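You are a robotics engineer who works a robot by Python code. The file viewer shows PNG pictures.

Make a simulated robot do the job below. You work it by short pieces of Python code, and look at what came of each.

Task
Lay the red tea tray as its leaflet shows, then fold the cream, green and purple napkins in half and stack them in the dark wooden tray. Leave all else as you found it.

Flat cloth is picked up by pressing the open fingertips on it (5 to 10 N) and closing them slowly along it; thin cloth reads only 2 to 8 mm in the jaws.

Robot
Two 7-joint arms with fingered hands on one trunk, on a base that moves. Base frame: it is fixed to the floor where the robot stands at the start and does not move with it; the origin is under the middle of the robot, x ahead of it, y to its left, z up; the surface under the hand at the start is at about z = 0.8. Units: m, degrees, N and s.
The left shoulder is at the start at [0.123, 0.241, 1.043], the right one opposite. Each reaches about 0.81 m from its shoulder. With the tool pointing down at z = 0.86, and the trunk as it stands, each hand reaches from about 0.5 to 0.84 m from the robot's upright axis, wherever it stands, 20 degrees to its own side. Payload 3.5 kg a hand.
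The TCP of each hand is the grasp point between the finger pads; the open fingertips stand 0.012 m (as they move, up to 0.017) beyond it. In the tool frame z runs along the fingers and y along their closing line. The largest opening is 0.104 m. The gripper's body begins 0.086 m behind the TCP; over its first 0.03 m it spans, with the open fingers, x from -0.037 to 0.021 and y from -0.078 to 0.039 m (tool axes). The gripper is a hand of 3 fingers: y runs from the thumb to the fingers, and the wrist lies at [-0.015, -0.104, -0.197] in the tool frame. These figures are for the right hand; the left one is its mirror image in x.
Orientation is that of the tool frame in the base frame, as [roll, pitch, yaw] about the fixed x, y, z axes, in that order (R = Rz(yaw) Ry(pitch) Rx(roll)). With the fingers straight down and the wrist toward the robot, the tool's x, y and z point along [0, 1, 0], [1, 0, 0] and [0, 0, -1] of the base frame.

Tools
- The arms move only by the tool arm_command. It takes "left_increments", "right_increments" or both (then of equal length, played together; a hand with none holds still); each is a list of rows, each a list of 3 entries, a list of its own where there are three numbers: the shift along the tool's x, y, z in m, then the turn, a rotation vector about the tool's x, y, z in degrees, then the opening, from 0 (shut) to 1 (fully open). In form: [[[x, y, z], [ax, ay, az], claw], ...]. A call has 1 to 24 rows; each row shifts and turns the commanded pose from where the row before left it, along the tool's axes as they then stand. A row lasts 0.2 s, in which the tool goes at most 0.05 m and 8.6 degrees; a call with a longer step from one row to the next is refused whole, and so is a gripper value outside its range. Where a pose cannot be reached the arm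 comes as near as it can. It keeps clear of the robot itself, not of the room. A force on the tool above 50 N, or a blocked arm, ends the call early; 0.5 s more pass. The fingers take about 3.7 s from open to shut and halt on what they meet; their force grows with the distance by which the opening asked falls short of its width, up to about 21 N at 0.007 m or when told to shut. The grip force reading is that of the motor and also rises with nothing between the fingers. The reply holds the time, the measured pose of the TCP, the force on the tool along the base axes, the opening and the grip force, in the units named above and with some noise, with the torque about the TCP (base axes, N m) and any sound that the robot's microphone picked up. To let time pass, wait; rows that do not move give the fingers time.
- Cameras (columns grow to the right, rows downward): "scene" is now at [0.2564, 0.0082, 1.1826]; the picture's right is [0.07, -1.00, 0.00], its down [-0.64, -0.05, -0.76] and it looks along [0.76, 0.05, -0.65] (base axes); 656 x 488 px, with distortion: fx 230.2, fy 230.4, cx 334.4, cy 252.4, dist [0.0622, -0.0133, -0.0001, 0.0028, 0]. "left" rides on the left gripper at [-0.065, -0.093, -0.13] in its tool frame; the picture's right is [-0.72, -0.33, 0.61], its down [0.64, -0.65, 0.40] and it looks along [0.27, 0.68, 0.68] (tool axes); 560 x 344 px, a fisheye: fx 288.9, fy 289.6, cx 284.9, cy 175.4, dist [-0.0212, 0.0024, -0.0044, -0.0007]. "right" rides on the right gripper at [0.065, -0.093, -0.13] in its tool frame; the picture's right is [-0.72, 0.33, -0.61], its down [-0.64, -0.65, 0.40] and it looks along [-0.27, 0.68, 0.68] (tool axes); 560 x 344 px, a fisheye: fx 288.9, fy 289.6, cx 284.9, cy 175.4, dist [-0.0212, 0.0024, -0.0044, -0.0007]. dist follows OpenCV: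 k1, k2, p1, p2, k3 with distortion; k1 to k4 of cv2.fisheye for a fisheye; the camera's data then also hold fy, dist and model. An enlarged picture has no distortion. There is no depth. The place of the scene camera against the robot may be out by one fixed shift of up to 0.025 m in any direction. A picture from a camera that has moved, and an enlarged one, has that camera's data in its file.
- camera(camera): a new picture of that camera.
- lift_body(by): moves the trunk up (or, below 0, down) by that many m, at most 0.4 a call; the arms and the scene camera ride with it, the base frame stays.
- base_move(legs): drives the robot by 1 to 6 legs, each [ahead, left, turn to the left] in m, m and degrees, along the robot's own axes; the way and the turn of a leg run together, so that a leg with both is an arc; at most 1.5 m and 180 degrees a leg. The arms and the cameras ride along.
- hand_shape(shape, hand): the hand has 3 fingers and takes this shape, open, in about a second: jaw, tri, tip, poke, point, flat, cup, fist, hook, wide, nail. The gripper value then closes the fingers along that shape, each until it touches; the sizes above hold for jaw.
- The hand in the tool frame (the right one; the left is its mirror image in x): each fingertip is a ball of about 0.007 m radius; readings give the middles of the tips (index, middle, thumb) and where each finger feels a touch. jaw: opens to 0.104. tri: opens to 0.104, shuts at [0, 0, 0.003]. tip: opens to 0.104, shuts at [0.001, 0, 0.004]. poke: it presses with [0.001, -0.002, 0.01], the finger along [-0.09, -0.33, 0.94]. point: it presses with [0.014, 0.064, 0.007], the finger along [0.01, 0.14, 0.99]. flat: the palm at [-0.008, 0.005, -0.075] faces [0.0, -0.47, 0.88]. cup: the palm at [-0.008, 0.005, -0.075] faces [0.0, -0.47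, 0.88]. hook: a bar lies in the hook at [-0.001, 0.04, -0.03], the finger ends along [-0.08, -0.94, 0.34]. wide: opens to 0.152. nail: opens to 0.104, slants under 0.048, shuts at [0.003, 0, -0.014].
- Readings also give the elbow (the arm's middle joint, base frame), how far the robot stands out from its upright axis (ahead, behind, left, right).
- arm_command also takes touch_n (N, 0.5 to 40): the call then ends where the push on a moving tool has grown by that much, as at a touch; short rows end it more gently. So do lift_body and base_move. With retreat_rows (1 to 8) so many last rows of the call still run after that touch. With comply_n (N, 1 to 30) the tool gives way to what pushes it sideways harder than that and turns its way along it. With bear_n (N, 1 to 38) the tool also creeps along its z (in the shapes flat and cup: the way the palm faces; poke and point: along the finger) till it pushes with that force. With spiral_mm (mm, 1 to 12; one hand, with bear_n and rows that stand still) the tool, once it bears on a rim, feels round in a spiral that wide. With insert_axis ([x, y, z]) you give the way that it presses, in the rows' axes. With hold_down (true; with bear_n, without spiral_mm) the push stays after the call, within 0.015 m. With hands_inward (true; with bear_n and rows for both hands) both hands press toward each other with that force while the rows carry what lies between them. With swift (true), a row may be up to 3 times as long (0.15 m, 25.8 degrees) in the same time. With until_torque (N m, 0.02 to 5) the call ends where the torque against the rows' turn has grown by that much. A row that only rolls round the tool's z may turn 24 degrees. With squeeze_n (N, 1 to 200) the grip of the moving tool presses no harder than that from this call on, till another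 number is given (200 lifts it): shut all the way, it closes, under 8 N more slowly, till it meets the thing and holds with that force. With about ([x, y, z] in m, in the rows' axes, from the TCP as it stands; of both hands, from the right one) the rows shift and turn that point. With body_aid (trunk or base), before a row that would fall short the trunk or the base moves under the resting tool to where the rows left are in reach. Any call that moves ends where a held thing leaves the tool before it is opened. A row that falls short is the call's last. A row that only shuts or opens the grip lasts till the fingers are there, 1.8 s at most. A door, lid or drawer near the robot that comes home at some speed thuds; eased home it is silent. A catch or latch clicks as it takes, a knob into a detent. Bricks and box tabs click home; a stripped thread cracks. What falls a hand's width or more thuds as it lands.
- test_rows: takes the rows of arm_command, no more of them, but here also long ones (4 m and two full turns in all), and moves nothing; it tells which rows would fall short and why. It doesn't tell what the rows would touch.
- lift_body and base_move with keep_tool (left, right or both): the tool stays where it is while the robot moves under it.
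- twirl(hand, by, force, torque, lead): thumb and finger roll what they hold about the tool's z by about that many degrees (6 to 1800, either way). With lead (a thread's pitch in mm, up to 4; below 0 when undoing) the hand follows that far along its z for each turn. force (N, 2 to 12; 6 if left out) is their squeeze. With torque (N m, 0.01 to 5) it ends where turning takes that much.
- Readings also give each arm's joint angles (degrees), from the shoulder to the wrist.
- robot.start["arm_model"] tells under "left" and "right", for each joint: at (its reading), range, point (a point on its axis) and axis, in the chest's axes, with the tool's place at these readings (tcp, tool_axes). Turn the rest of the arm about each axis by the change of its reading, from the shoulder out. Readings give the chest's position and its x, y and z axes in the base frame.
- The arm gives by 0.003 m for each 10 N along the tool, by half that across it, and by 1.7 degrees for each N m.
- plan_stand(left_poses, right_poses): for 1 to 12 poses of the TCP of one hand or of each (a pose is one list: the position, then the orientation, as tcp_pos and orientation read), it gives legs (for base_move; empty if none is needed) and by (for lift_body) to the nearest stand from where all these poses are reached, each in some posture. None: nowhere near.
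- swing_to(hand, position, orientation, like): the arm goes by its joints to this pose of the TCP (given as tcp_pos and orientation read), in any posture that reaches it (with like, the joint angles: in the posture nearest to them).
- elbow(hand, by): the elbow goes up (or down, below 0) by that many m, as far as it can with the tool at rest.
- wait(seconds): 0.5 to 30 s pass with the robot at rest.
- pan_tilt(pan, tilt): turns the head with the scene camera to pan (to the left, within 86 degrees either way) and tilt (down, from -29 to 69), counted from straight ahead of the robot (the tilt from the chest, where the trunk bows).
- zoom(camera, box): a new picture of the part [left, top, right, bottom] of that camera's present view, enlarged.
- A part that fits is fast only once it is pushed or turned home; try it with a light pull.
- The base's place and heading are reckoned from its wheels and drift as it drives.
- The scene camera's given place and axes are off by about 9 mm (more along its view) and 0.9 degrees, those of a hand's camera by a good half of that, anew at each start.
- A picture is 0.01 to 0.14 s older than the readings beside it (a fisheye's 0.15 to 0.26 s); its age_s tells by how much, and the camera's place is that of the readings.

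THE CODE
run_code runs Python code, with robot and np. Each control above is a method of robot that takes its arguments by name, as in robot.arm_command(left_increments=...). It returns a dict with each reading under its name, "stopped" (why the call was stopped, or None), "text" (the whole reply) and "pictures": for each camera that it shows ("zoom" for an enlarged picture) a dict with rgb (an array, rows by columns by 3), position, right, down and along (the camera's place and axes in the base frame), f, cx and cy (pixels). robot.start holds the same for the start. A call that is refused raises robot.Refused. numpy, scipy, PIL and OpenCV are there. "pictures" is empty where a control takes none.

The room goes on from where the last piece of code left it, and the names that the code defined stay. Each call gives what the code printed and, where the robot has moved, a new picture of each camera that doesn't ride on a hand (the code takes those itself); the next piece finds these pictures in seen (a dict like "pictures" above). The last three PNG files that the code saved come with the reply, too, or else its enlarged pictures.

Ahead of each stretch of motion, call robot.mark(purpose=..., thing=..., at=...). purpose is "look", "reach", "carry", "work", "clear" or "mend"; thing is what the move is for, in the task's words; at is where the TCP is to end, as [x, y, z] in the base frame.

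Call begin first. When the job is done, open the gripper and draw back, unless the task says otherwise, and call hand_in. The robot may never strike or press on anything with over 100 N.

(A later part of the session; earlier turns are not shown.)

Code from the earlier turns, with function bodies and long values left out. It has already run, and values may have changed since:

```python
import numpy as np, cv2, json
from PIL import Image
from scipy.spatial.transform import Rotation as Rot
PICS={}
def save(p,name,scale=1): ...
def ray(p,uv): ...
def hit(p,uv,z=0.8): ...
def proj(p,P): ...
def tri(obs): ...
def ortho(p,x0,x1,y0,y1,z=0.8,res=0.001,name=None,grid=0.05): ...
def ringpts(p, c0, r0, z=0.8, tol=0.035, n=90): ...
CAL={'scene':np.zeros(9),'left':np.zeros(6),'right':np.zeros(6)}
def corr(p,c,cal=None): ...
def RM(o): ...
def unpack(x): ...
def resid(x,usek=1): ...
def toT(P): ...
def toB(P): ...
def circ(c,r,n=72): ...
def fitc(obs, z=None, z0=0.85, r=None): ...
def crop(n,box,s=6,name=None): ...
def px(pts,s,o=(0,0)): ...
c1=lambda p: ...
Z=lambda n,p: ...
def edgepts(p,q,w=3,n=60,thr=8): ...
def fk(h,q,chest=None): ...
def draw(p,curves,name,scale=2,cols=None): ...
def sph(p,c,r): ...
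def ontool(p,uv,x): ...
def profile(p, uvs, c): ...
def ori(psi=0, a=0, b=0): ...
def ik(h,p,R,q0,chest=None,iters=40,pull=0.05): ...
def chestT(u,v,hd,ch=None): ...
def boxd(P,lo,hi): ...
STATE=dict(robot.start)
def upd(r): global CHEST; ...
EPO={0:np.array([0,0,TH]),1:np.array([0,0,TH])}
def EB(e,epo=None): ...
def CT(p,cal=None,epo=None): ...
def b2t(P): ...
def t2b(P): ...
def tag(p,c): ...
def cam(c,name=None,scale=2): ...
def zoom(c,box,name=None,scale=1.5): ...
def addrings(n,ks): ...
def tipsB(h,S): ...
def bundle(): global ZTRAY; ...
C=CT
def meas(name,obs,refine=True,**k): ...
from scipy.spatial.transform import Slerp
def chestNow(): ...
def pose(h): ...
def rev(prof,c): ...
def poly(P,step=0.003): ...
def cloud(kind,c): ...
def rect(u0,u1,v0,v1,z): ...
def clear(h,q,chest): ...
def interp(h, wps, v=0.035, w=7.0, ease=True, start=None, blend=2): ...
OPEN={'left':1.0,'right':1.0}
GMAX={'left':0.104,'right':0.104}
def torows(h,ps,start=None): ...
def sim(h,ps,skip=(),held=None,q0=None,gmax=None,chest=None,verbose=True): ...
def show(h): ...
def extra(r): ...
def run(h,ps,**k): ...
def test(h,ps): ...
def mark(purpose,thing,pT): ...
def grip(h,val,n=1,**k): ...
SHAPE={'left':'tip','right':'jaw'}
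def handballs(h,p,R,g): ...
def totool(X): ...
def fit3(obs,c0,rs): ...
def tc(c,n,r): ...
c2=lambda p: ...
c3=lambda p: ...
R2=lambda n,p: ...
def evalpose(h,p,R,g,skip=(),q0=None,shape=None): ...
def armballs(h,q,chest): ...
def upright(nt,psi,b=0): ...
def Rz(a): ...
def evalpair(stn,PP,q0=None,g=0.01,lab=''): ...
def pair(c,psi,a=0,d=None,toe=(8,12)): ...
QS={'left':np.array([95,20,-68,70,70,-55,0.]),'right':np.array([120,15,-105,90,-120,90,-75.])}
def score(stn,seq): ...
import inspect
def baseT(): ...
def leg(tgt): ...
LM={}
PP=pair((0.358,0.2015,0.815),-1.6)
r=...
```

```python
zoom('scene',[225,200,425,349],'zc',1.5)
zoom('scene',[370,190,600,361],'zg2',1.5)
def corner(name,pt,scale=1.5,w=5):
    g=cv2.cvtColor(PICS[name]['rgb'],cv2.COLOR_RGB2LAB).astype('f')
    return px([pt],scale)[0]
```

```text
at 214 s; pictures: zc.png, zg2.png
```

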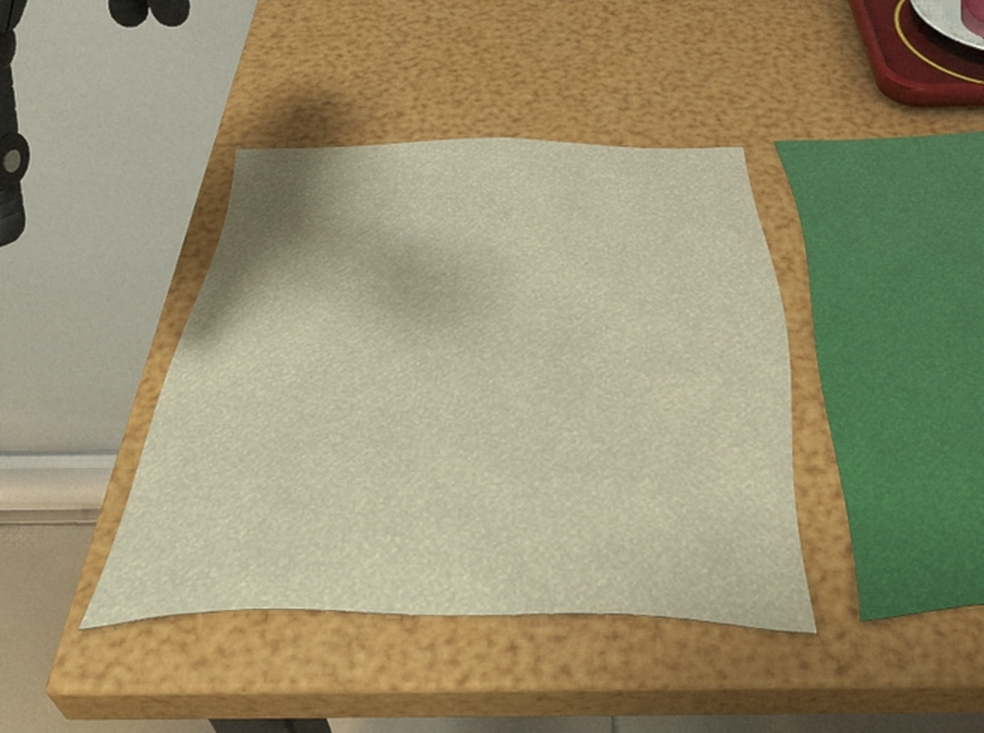

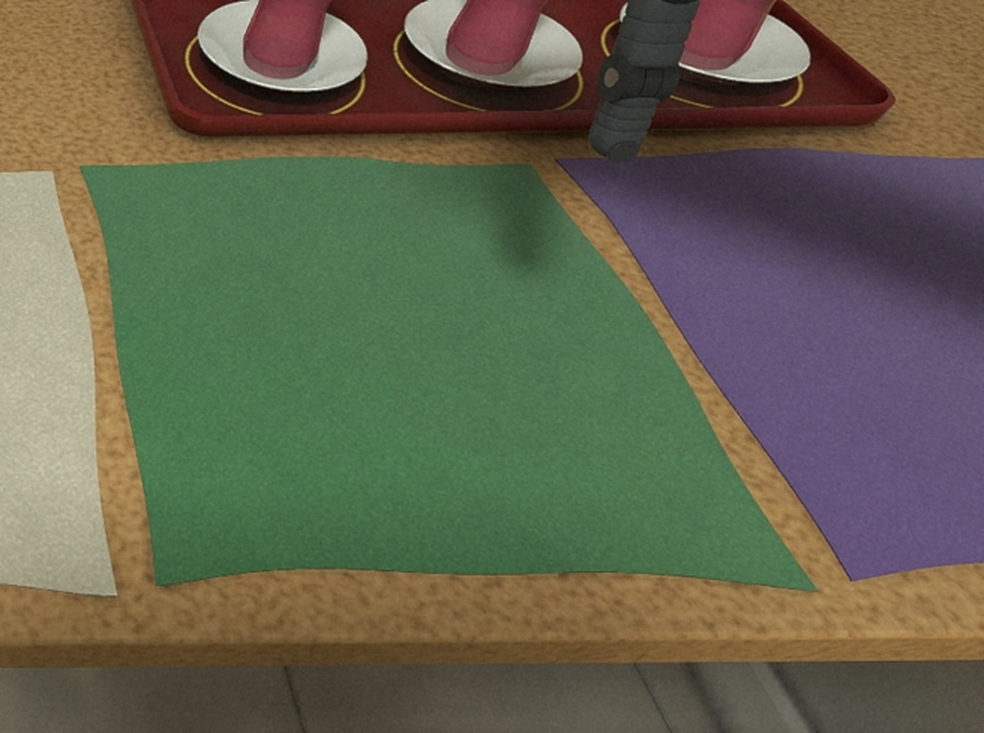

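```python
M={}
for n,pt in dict(cFL=(237,150),cFR=(744,147),cNR=(817,633),cNL=(79,628),gFL=(775,141),gNL=(861,621),tNL=(47,689)).items(): M[n]=hit(*Z('zc',[pt]),0.801)[0]
for n,pt in dict(gFL2=(80,165),gFR=(534,165),gNR=(818,591),gNL2=(156,585),pFL=(555,159),pNL=(851,580)).items(): M[n]=hit(*Z('zg2',[pt]),0.801)[0]
for k,v in M.items(): print(k,v.round(4), (v-LM[k]).round(4) if k in LM else '')
cc=np.mean([M[k] for k in('cFL','cFR','cNR','cNL')],0); print(cc,[np.linalg.norm(M[a]-M[b]).round(4) for a,b in(('cFL','cFR'),('cFR','cNR'),('cNR','cNL'),('cNL','cFL'))])
print(CAL)
```

```text
cFL [0.484  0.3224 0.801 ] 
cFR [0.4793 0.0724 0.801 ] [ 0.001  -0.0024  0.    ]
cNR [0.2277 0.0802 0.801 ] 
cNL [0.2329 0.331  0.801 ] 
gFL [0.4834 0.0567 0.801 ] [ 0.0016 -0.0014  0.    ]
gNL [0.2318 0.0646 0.801 ] 
tNL [0.2117 0.3357 0.801 ] 
gFL2 [0.4841 0.057  0.801 ] 
gFR [ 0.477  -0.1932  0.801 ] [ 0.0015 -0.0016  0.    ]
gNR [ 0.2261 -0.1849  0.801 ] [ 0.0024 -0.0021  0.    ]
gNL2 [0.232  0.0645 0.801 ] 
pFL [ 0.4818 -0.207   0.801 ] [0.0015 0.0007 0.    ]
pNL [ 0.2304 -0.2002  0.801 ] [ 0.0024 -0.0009  0.    ]
[0.356  0.2015 0.801 ] [np.float64(0.25), np.float64(0.2517), np.float64(0.2509), np.float64(0.2513)]
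{'scene': array([-0.0143, -0.0157,  0.0139, -0.0042,  0.0017, -0.0021,  0.0039, -0.0014, -0.0088]), 'left': array([ 0.0043, -0.0024,  0.0083, -0.0003, -0.0009,  0.005 ]), 'right': array([-0.0047, -0.0003, -0.0044,  0.0018,  0.0079,  0.0069])}
at 214 s; pictures: none, as the robot has not moved
```

```python
HH=('left','right')
def interp2(wps,v=0.035,w=7.0,blend=2,start=None):
    # wps: list of (PP, open|None[, v]); both hands share the timing
    st=start or {h:pose(h)+(OPEN[h],) for h in HH}; N=40
    P={h:[st[h][0]] for h in HH};Q={h:[st[h][1]] for h in HH};G={h:[st[h][2]] for h in HH};S=[0]
    for wp in wps:
        vv=wp[2] if len(wp)>2 else v; seg={}; T_=0.2
        for h in HH:
            p1,R1=wp[0][h]; rv=Rot.from_matrix(Q[h][-1].T@R1).as_rotvec(); seg[h]=(P[h][-1],Q[h][-1],G[h][-1],np.array(p1),rv,G[h][-1] if wp[1] is None else wp[1])
            T_=max(T_,np.linalg.norm(p1-P[h][-1])/vv,np.degrees(np.linalg.norm(rv))/w)
        sa=S[-1]
        for t in np.linspace(0,1,N+1)[1:]:
            S.append(sa+T_*t)
            for h in HH:
                pa,Ra,ga,p1,rv,g1=seg[h]; P[h].append(pa+(p1-pa)*t);Q[h].append(Ra@Rot.from_rotvec(rv*t).as_matrix());G[h].append(ga+(g1-ga)*t)
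    S=np.array(S);T_=S[-1];n=int(np.ceil(T_)); base=np.linspace(0,T_,n+1); k=blend if n>1 else 1
    ext=np.r_[np.zeros(k-1),base,np.full(k-1,T_)]; out={}
    for h in HH:
        Ph=np.array(P[h]); sl=Slerp(S,Rot.from_matrix(np.array(Q[h]))); out[h]=[]
        for i in range(1,len(ext)-k+1):
            ss=ext[i:i+k]; out[h].append((np.mean([[np.interp(s,S,Ph[:,j]) for j in range(3)] for s in ss],0),sl(ss).mean().as_matrix(),float(np.interp(ss.max(),S,G[h]))))
    return out
def rows2(PS): return {h+'_increments':torows(h,PS[h]) for h in HH}
def test2(PS): print(robot.test_rows(**{k:v[:24] for k,v in rows2(PS).items()})['text'])
def run2(PS,**k):
    rw=rows2(PS); n=len(PS['left']); parts=int(np.ceil(n/24))
    for part in np.array_split(np.arange(n),parts):
        r=upd(robot.arm_command(**{kk:[v[i] for i in part] for kk,v in rw.items()},**k)); extra(r)
        if r['stopped']: break
    for h in HH: OPEN[h]=PS[h][-1][2]; show(h)
    return r
def still2(vals,**k):
    r=upd(robot.arm_command(**{h+'_increments':[[[0,0,0],[0,0,0],float(v)] for v in vals] for h in HH},**k)); extra(r)
    for h in HH: OPEN[h]=vals[-1]; show(h); print('  tips',STATE[h+'_fingertips'],'touch',r.get(h+'_touch'),'meanF',r.get(h+'_mean force'),'tq',STATE[h+'_torque'])
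    return r
def sim2(PS,chest=None,q0=None):
    return {h:sim(h,PS[h],chest=chest,q0=None if q0 is None else q0[h]) for h in HH}
CC=np.array([0.357,0.2015,0]); TOE=(7,9); DD=0.095
def PPk(c,z,psi,a=1): return pair((c[0],c[1],z),psi,a,DD,TOE)
PS=interp2([(PPk(CC,0.865,-0.8),0.56),(PPk(CC,0.817,-0.8),0.56,0.016)],v=0.03)
sim2(PS); test2(PS)
q=evalpair((-0.2024,0.1615,-0.44),PPk(CC,0.815,-0.8))
for st in [(-0.08,0,-60),(-0.1,-0.03,-56),(-0.12,-0.05,-52)]:
    q1=evalpair(st,pair((0.352,-0.645,0.925),-90,25,DD,TOE),q0=QS,lab=str(st))
    evalpair(st,pair((0.352,-0.52,0.83),-90,30,DD,TOE),q0=q1,lab=str(st))
```

```text
left 12 rows; ikerr 0.0000 q_end [ 91  43 -78 119  46 -82  68] qmin [ 91  42 -78 118  46 -91  58] qmax [100  44 -66 120  62 -82  68] 
   {'table': (0.0059, 11)}
right 12 rows; ikerr 0.0000 q_end [ 111   28 -101  114 -128   74  -94] qmin [ 111   28 -101  111 -128   74 -113] qmax [ 124   55  -95  116 -111   80  -94] 
   {'table': (0.0059, 11)}
every row is in reach
left fingertips at the last pose, as now bent (base frame): [[0.27, 0.425, 0.815], [0.264, 0.441, 0.814], [0.155, 0.399, 0.814]]
right fingertips at the last pose, as now bent (base frame): [[0.331, 0.275, 0.815], [0.341, 0.262, 0.814], [0.235, 0.209, 0.814]]
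 l [ 88  43 -75 119  45 -82  66] e0.000 shelf 0.331 | r [ 111   26 -102  112 -128   73  -94] e0.000 glass1 0.211 | arms 0.033
(-0.08, 0, -60) l [ 98  17 -56  40  83 -44 -29] e0.000 shelf 0.062 | r [ 121   -3 -111   65 -130   81  -85] e0.000 rw 0.084 | arms 0.033
(-0.08, 0, -60) l [ 74  47 -57  86  72 -29  -9] e0.000 glass2 0.042 | r [ 116  -13 -119   81 -134   97  -60] e0.000 glass2 0.212 | arms 0.033
(-0.1, -0.03, -56) l [ 98  15 -56  38  86 -45 -33] e0.000 shelf 0.062 | r [ 123   -1 -111   71 -129   86  -80] e0.000 rw 0.084 | arms 0.033
(-0.1, -0.03, -56) l [ 73  44 -56  84  79 -30 -17] e0.000 glass2 0.042 | r [ 116  -14 -119   82 -130  100  -57] e0.000 glass2 0.212 | arms 0.033
(-0.12, -0.05, -52) l [101   7 -53  25  90 -47 -45] e0.000 shelf 0.062 | r [ 124    1 -112   74 -127   90  -77] e0.000 rw 0.084 | arms 0.033
(-0.12, -0.05, -52) l [ 74  39 -53  79  84 -34 -27] e0.000 glass2 0.042 | r [ 117  -14 -120   82 -128  102  -55] e0.000 glass2 0.212 | arms 0.033
at 216 s; pictures: scene
```

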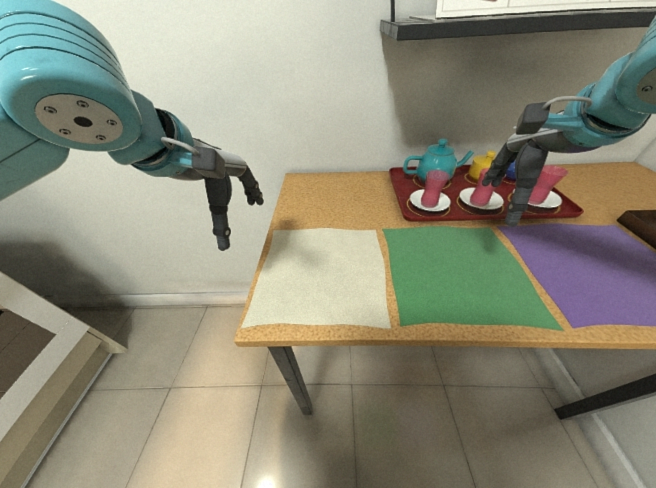

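```python
mark('reach','cream napkin',(CC[0],CC[1]-DD,0.812))
run2(PS,squeeze_n=200)
for h in HH: print(STATE[h+'_fingertips'])
cam('left','l60'); cam('right','r60'); zoom('scene',[225,190,425,339],'zc2',1.5)
```

```text
> left joints allow a turn about the tool's z of: [210.0, -120.0] | right joints allow a turn about the tool's z of: [310.0, -50.0]
left T [0.3582 0.2963 0.8169] z [ 0.016  0.003 -1.   ] y [ 0.991 -0.133  0.016] F [0.2, -0.1, -0.6] gap 0.0581 gf 0.0 q [87.9, 41.7, -74.3, 119.4, 44.5, -84.3, 66.2] elb [0.156 0.584 0.973] clr [0.33  0.379 0.974 0.085] stop None
right T [0.3558 0.1068 0.817 ] z [ 0.022 -0.006 -1.   ] y [0.99  0.142 0.021] F [-0.8, 0.2, 0.2] gap 0.0579 gf 0.0 q [110.7, 27.8, -100.6, 113.6, -128.9, 75.0, -94.6] elb [ 0.199 -0.193  1.058] clr [0.254 0.382 0.509 0.086] stop None
[[-0.006, 0.036, 0.0039], [0.0111, 0.0358, 0.0044], [0.0001, -0.0375, 0.0038]]
[[0.0064, 0.0355, 0.0041], [-0.0111, 0.036, 0.0042], [0.0004, -0.0369, 0.0036]]
at 220 s; pictures: scene, l60.png, r60.png, zc2.png
```

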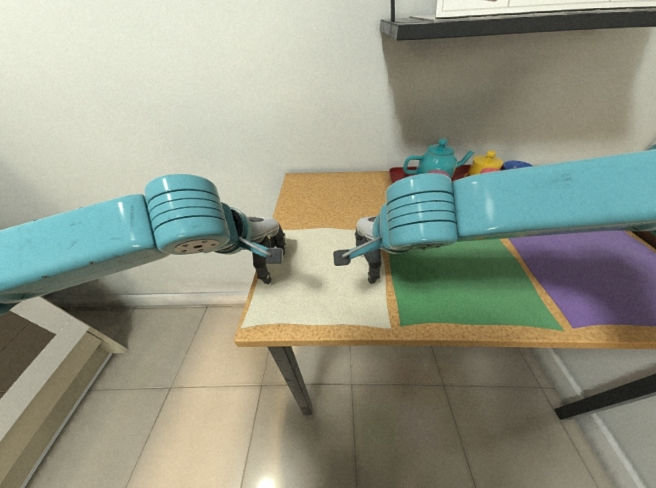

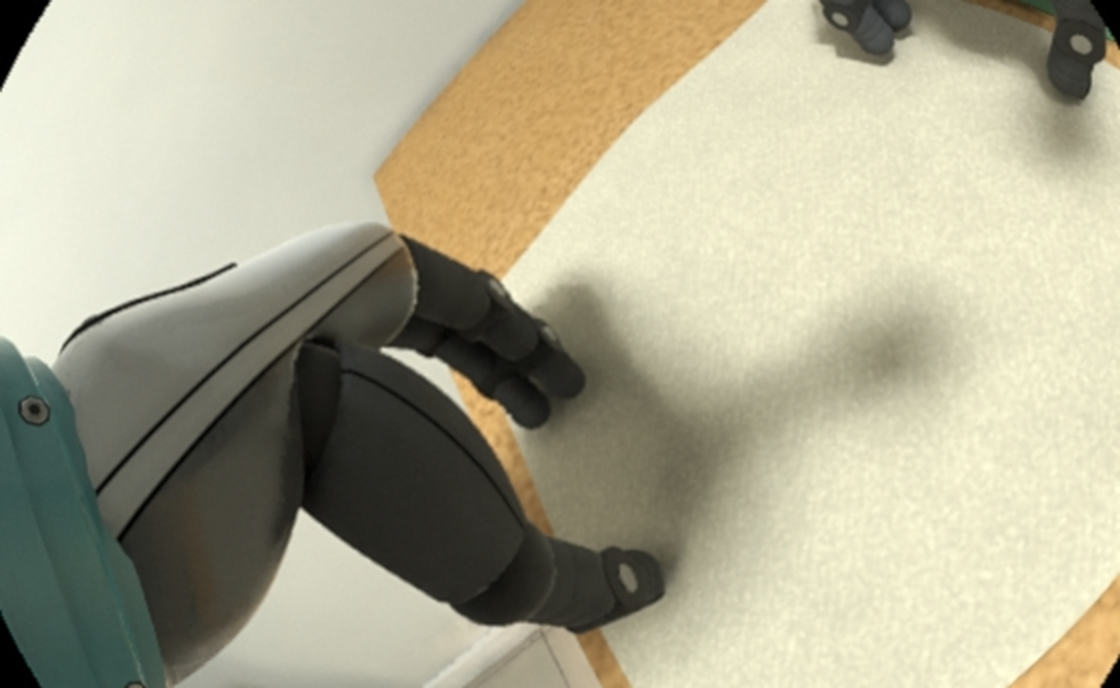

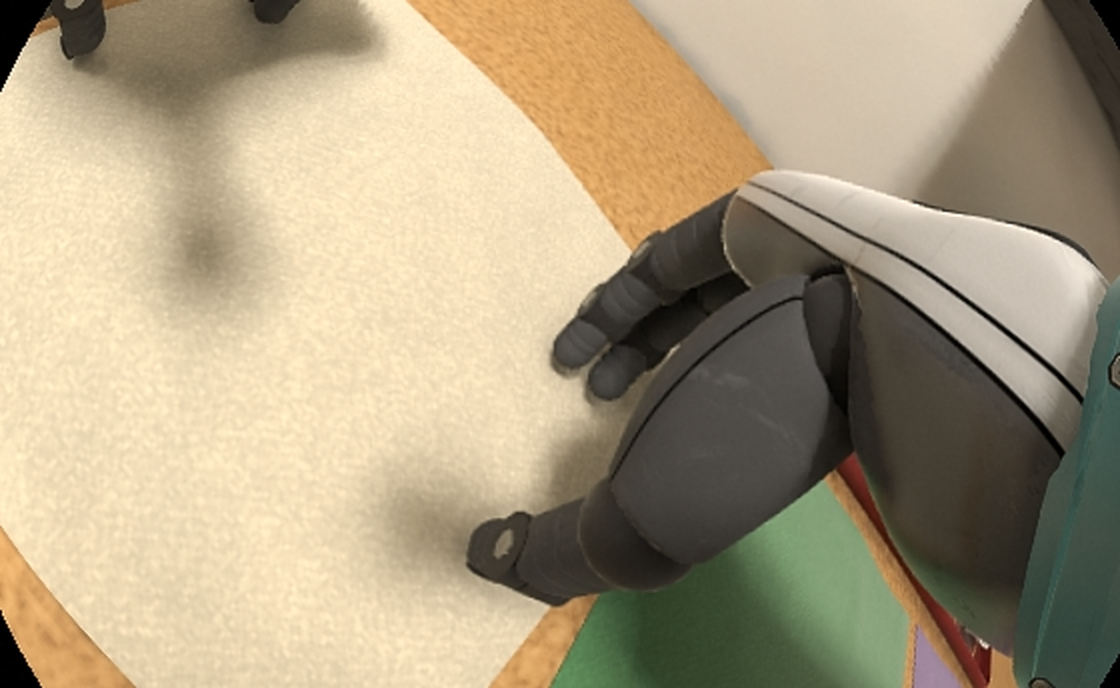

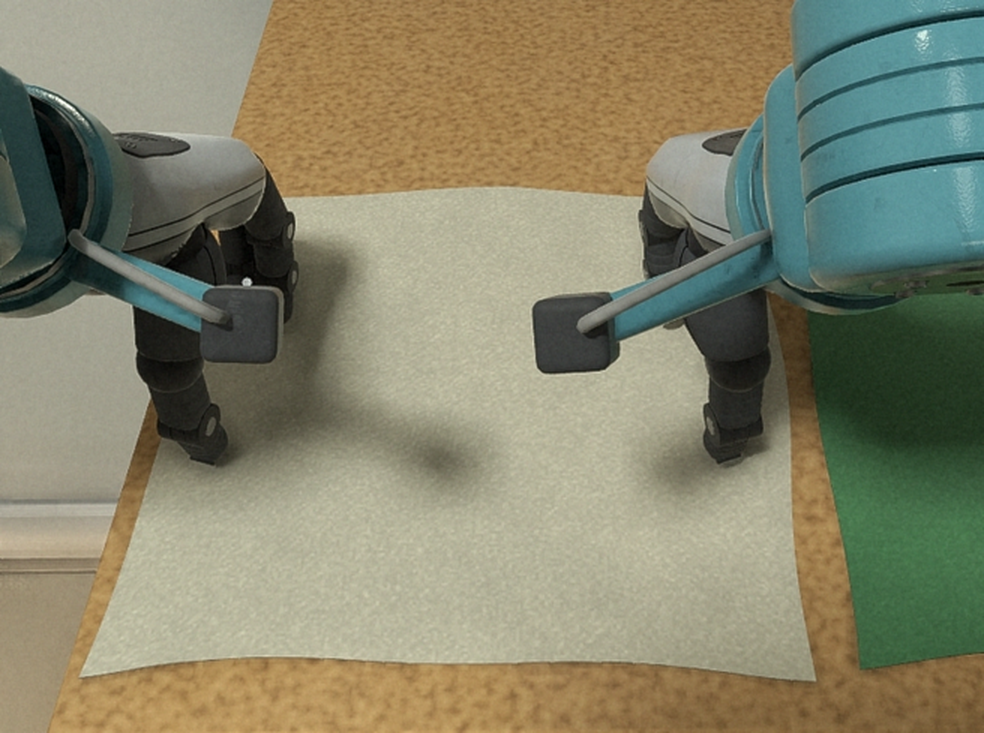

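```python
cam('left','l60'); cam('right','r60')
ims=[]
for n in ('l60','r60','zc2'):
    ortho(C(n),0.2,0.52,0.05,0.35,z=0.8015,res=0.0007,name='tmp',grid=0.05); ims.append(np.array(Image.open('tmp.png')))
Image.fromarray(np.hstack(ims)).save('o3.png')
import os; os.remove('tmp.png')
def edges(name,vs,lo,hi,z=0.8015):
    im=cv2.cvtColor(ortho(C(name),lo,hi,min(vs)-0.01,max(vs)+0.01,z=z,res=0.0004,grid=0),cv2.COLOR_RGB2LAB).astype('f'); out=[]
    for v in vs:
        c=int((max(vs)+0.01-v)/0.0004); pr=cv2.GaussianBlur(im[:,c-8:c+9,1:].mean(1)[:,None,:],(1,9),0)[:,0]
        out.append(round(hi-0.0004*(np.argmax(np.linalg.norm(np.diff(pr,axis=0),axis=1))+0.5),4))
    return out
vs=[0.16,0.2,0.24]
for n in ('l60','r60','zc2'): print(n,edges(n,vs,0.465,0.505),edges(n,vs,0.222,0.255))
```

```text
l60 [np.float64(0.4852), np.float64(0.4896), np.float64(0.4868)] [np.float64(0.2548), np.float64(0.2512), np.float64(0.2388)]
r60 [np.float64(0.4848), np.float64(0.4888), np.float64(0.486)] [np.float64(0.2356), np.float64(0.2456), np.float64(0.2548)]
zc2 [np.float64(0.4856), np.float64(0.4896), np.float64(0.4872)] [np.float64(0.2352), np.float64(0.2352), np.float64(0.2372)]
at 220 s; pictures: l60.png, r60.png, o3.png
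```

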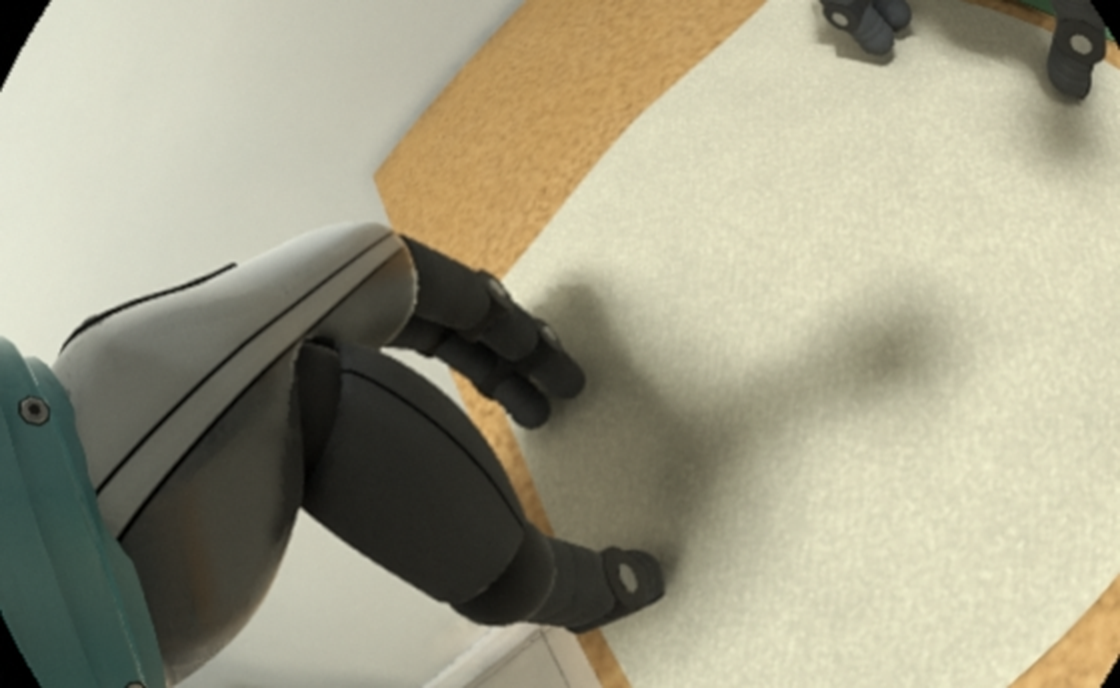

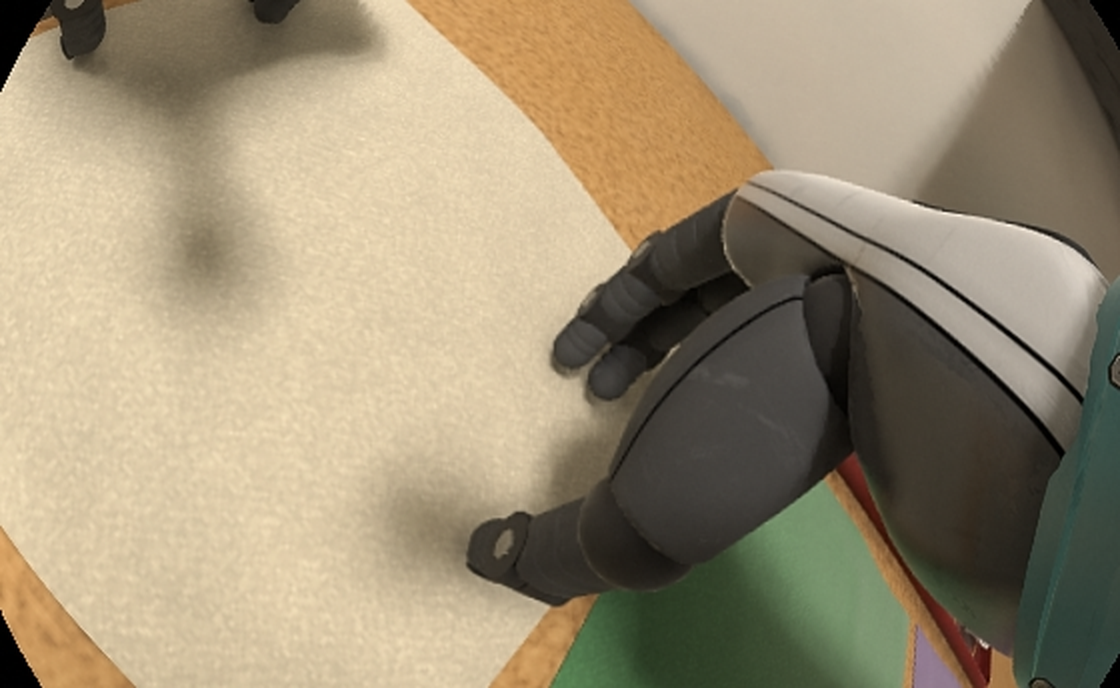

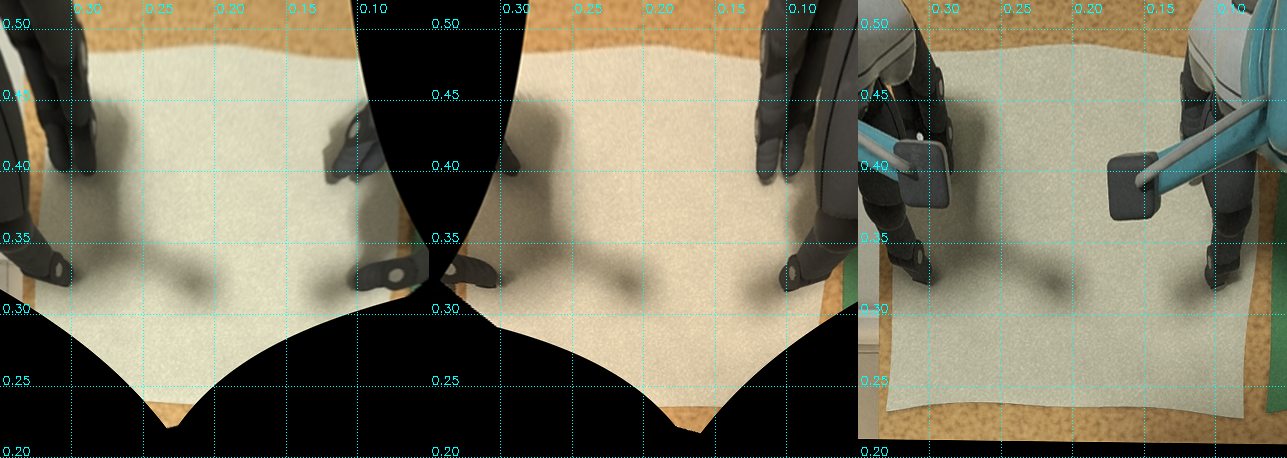

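```python
mark('work','cream napkin',(CC[0],CC[1]-DD,0.811))
rows=[[[0,0.0015,0.003],[0,0,0],0.56]]+[[[0,0,0],[0,0,0],0.56]]*4
r=upd(robot.arm_command(left_increments=rows,right_increments=rows,bear_n=7)); print(r['text'])
for h in HH: show(h)
```

```text
clock: 220.8
left_tcp_pos: [0.2137, 0.4152, 0.8122]
left_orientation: [179.2, -0.2, 105.7]
left_contact_force: [-0.4, -0.4, 7.1]
left_mean force: [-0.13, -0.11, 7.04]
left_torque: [-0.04, 0.14, -0.01]
left_finger_gap: 0.0583
left_gripper_force: 0.1
left_shape: jaw
left_fingertips: [[-0.006, 0.036, 0.0039], [0.0111, 0.0358, 0.0044], [0.0003, -0.0372, 0.0028]]
left_joint angles: [87.4, 41.3, -74.4, 118.4, 43.9, -83.6, 65.9]
left_elbow: [-0.088, 0.597, 0.97]
right_tcp_pos: [0.2853, 0.2412, 0.8127]
right_orientation: [179.3, 0.3, 121.5]
right_contact_force: [-0.3, 0.4, 5.9]
right_mean force: [-0.59, 0.24, 7.52]
right_torque: [-0.14, 0.14, -0.04]
right_finger_gap: 0.0581
right_gripper_force: 0.0
right_shape: jaw
right_fingertips: [[0.0064, 0.0355, 0.0041], [-0.0111, 0.036, 0.0042], [0.0004, -0.0369, 0.0036]]
right_joint angles: [110.2, 27.7, -100.8, 112.8, -128.8, 74.4, -95.0]
right_elbow: [0.26, -0.096, 1.055]
left joints allow a turn about the tool's z of: [210.0, -120.0]
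right joints allow a turn about the tool's z of: [310.0, -50.0]
trunk travel left (down, up): [-0.143, 0.611]
robot x, y, heading: [-0.2503, 0.0692, 23.0]
stands out: [0.63, 0.24, 0.49, 0.42]
chest position: [-0.1561, 0.1125, 1.0491]
chest axes: [[0.8809, 0.3776, -0.2854], [-0.394, 0.9191, 0.0001], [0.2624, 0.1124, 0.9584]]
head pan, tilt: [0.0, 45.0]
left T [0.3606 0.2949 0.8122] z [ 0.014  0.002 -1.   ] y [ 0.991 -0.135  0.014] F [-0.4, -0.4, 7.1] gap 0.0583 gf 0.1 q [87.4, 41.3, -74.4, 118.4, 43.9, -83.6, 65.9] elb [0.156 0.582 0.97 ] clr [0.329 0.376 0.973 0.081] stop None
right T [0.3571 0.1068 0.8127] z [ 0.013 -0.003 -1.   ] y [0.99  0.14  0.012] F [-0.3, 0.4, 5.9] gap 0.0581 gf 0.0 q [110.2, 27.7, -100.8, 112.8, -128.8, 74.4, -95.0] elb [ 0.2   -0.193  1.055] clr [0.256 0.38  0.509 0.081] stop None
at 221 s; pictures: scene
```

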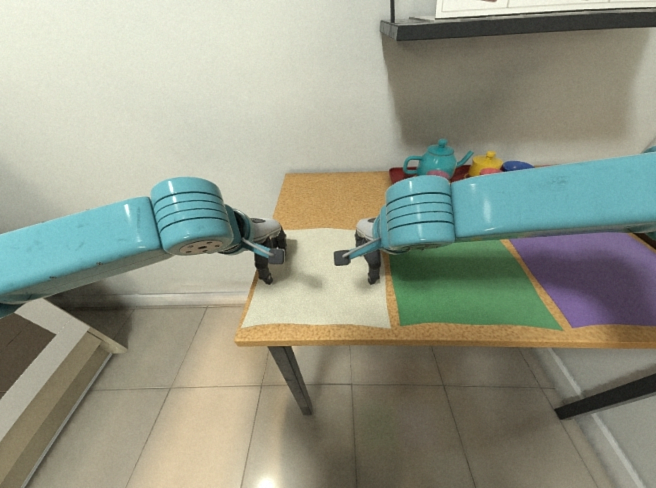

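```python
TQ0={'left':np.array([-0.04,-0.14,-0.02]),'right':np.array([-0.03,-0.02,-0.02])}
def bal():
    for h in HH:
        R=RM(STATE[h+'_orientation']); t=R.T@(np.array(STATE[h+'_torque'])-TQ0[h]); f=R.T@np.array(STATE[h+'_contact_force'])
        print(h,'tool tq',t.round(3),'tool F',f.round(1),'cop y %.3f'%(t[0]/min(f[2],-0.5)),'a %.2f'%np.degrees(np.arcsin(R[2,1])),'z',STATE[h+'_tcp_pos'][2],'gap',STATE[h+'_finger_gap'],STATE[h+'_fingertips'])
bal()
rows=[[[0,0,0],[1.0,0,0],0.56]]+[[[0,0,0],[0,0,0],0.56]]*2
r=upd(robot.arm_command(left_increments=rows,right_increments=rows,bear_n=7)); extra(r); bal()
```

```text
left tool tq [ 0.27   0.076 -0.008] tool F [-0.3 -0.4 -7.1] cop y -0.038 a 0.80 z 0.8122 gap 0.0583 [[-0.006, 0.036, 0.0039], [0.0111, 0.0358, 0.0044], [0.0003, -0.0372, 0.0028]]
right tool tq [ 0.194 -0.01   0.019] tool F [ 0.5  0.  -5.9] cop y -0.033 a 0.70 z 0.8127 gap 0.0581 [[0.0064, 0.0355, 0.0041], [-0.0111, 0.036, 0.0042], [0.0004, -0.0369, 0.0036]]
  > left_mean force: [-0.51, -0.01, 6.99] | right_mean force: [-0.47, -0.23, 6.88] | left joints allow a turn about the tool's z of: [210.0, -120.0] | right joints allow a turn about the tool's z of: [300.0, -50.0]
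left tool tq [0.144 0.04  0.   ] tool F [-0.2 -1.  -6.7] cop y -0.022 a 0.20 z 0.8124 gap 0.0596 [[-0.0059, 0.0348, 0.0035], [0.0111, 0.0358, 0.0044], [-0.0003, -0.0372, 0.0039]]
right tool tq [ 0.17  -0.048  0.039] tool F [ 0.6 -1.9 -5.6] cop y -0.030 a 0.20 z 0.8129 gap 0.0572 [[0.0051, 0.0334, 0.0037], [-0.0111, 0.036, 0.0042], [0.0004, -0.0369, 0.0036]]
at 222 s; pictures: scene
```

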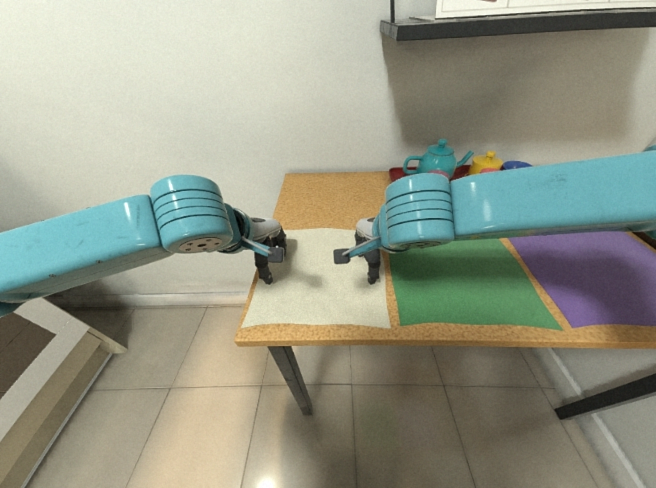

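```python
rows=[[[0,0,0],[1.0,0,0],0.56]]+[[[0,0,0],[0,0,0],float(g)] for g in np.arange(0.52,0.27,-0.04)]
r=upd(robot.arm_command(left_increments=rows,right_increments=rows,bear_n=7)); extra(r); bal()
for h in HH: OPEN[h]=rows[-1][2]
cam('left','l61'); cam('right','r61'); zoom('scene',[225,190,425,339],'zc3',1.5)
vs=[0.14,0.16,0.2,0.24,0.26]
for n in ('zc2','zc3'): print(n,np.array(edges(n,vs,0.45,0.505)),np.array(edges(n,vs,0.222,0.275)))
```

```text
> left_mean force: [2.36, 0.47, 6.7] | right_mean force: [1.24, 1.29, 6.51] | left joints allow a turn about the tool's z of: [210.0, -120.0] | right joints allow a turn about the tool's z of: [150.0, -50.0] | stopped in row 7 (right hand): the held thing left the tool; the commanded pose is now the measured one
left tool tq [-0.023  0.046 -0.02 ] tool F [ 0.1 -0.8  0.7] cop y 0.046 a 0.30 z 0.813 gap 0.0277 [[-0.006, 0.0129, 0.0016], [0.0111, 0.0239, 0.0018], [-0.0012, -0.0056, -0.0013]]
right tool tq [-0.07  -0.019  0.05 ] tool F [ 0.6 -0.6  0.1] cop y 0.140 a -0.20 z 0.8124 gap 0.0205 [[0.0063, 0.0101, 0.0013], [-0.0108, 0.0172, 0.0027], [0.0015, -0.0039, -0.0011]]
zc2 [0.482  0.4852 0.4896 0.4872 0.4852] [0.2344 0.2352 0.2352 0.2372 0.2384]
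zc3 [0.4748 0.4784 0.4836 0.482  0.4808] [0.2364 0.2376 0.2376 0.24   0.2412]
at 224 s; pictures: scene, l61.png, r61.png, zc3.png
```

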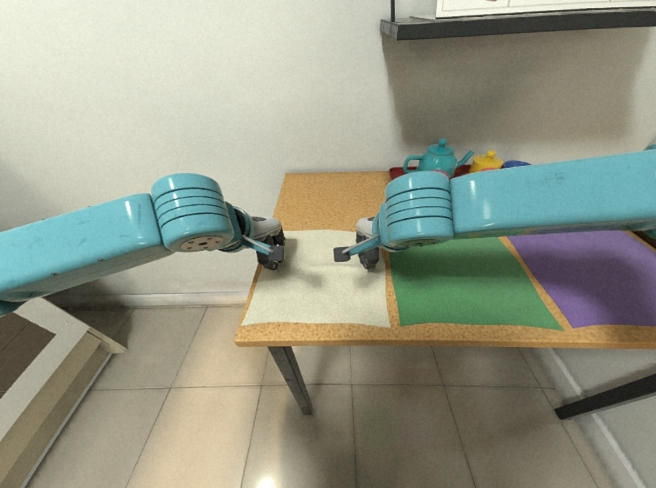

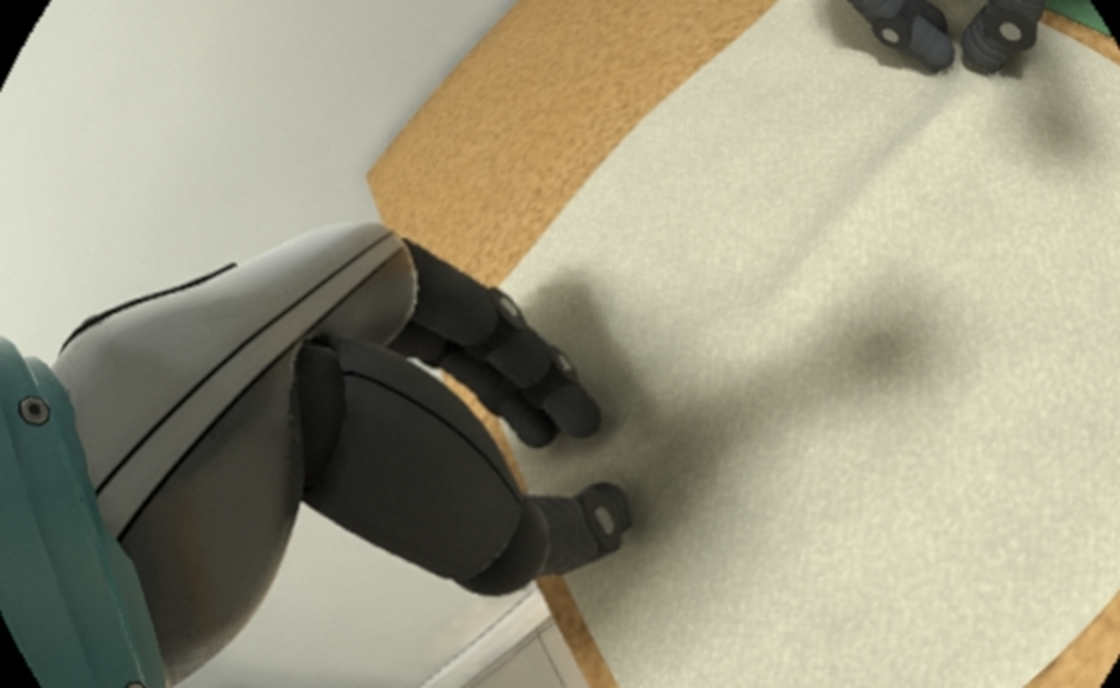

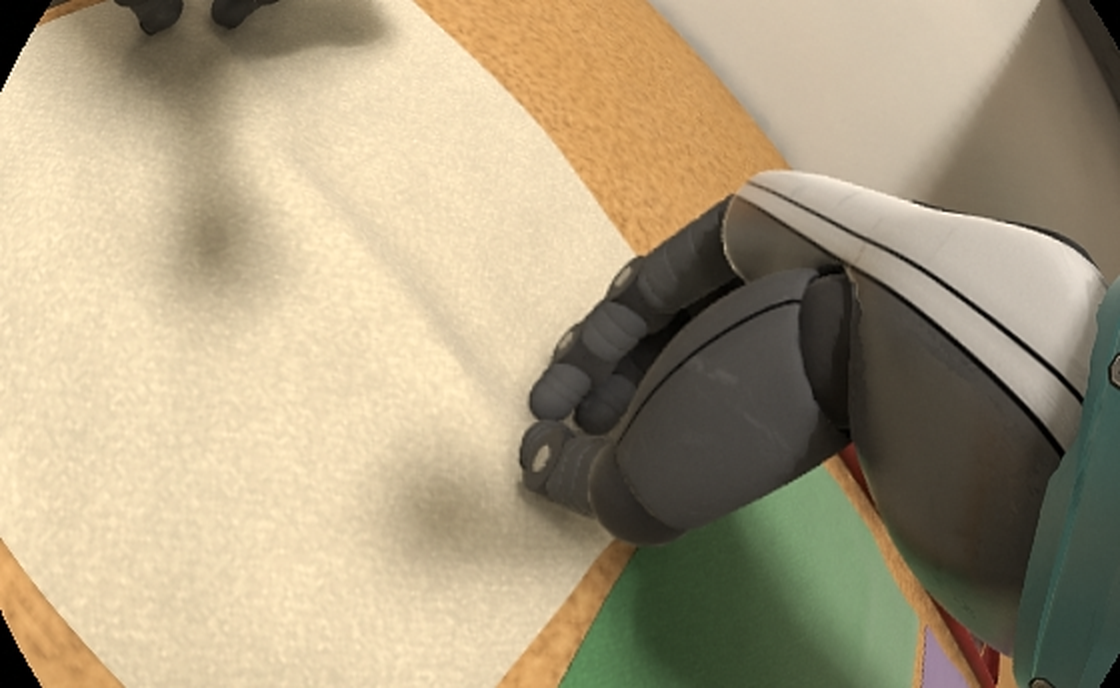

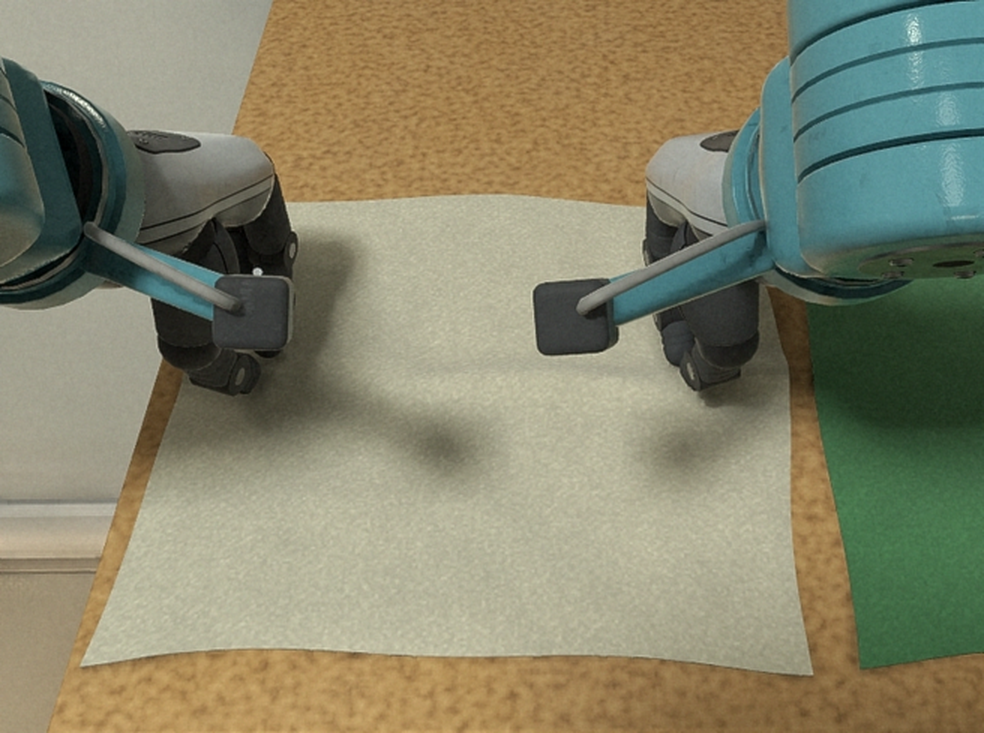

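```python
r=upd(robot.wait(seconds=0.5)); print(r['text']); bal()
zoom('left',[200,140,400,300],'lz',1.5); zoom('right',[180,130,380,290],'rz',1.5); zoom('left',[380,0,560,110],'lz2',1.5)
```

```text
clock: 224.8
left_tcp_pos: [0.2165, 0.4162, 0.813]
left_orientation: [179.7, 0.0, 105.7]
left_contact_force: [-0.7, 0.2, -0.7]
left_mean force: [-0.75, 0.07, -0.74]
left_torque: [-0.03, -0.15, -0.02]
left_finger_gap: 0.0295
left_gripper_force: 0.0
left_shape: jaw
left_fingertips: [[-0.0058, 0.0228, 0.0034], [0.0119, 0.0239, 0.0043], [-0.0002, -0.023, 0.0022]]
left_joint angles: [87.5, 41.0, -74.0, 117.5, 44.8, -83.5, 65.2]
left_elbow: [-0.086, 0.597, 0.97]
right_tcp_pos: [0.2878, 0.2421, 0.8124]
right_orientation: [-179.8, 0.2, 121.5]
right_contact_force: [-0.9, 0.4, 0.1]
right_mean force: [-0.64, 0.33, 0.0]
right_torque: [-0.03, -0.1, -0.08]
right_finger_gap: 0.0147
right_gripper_force: 3.3
right_shape: jaw
right_fingertips: [[0.0052, 0.0106, 0.0019], [-0.0111, 0.0143, 0.003], [0.0013, -0.0065, 0.0004]]
right_joint angles: [110.2, 27.5, -100.5, 111.6, -127.4, 74.0, -96.1]
right_elbow: [0.26, -0.095, 1.056]
trunk travel left (down, up): [-0.143, 0.611]
robot x, y, heading: [-0.2497, 0.07, 23.2]
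stands out: [0.63, 0.24, 0.48, 0.42]
chest position: [-0.1554, 0.1129, 1.049]
chest axes: [[0.8807, 0.3775, -0.2862], [-0.394, 0.9191, 0.0], [0.2631, 0.1128, 0.9582]]
head pan, tilt: [0.0, 45.0]
left tool tq [-0.012  0.007  0.   ] tool F [ 0.4 -0.6  0.7] cop y 0.025 a 0.30 z 0.813 gap 0.0295 [[-0.0058, 0.0228, 0.0034], [0.0119, 0.0239, 0.0043], [-0.0002, -0.023, 0.0022]]
right tool tq [-0.068 -0.042  0.06 ] tool F [ 0.8 -0.6 -0.1] cop y 0.136 a -0.20 z 0.8124 gap 0.0147 [[0.0052, 0.0106, 0.0019], [-0.0111, 0.0143, 0.003], [0.0013, -0.0065, 0.0004]]
at 225 s; pictures: scene, lz.png, rz.png, lz2.png
```

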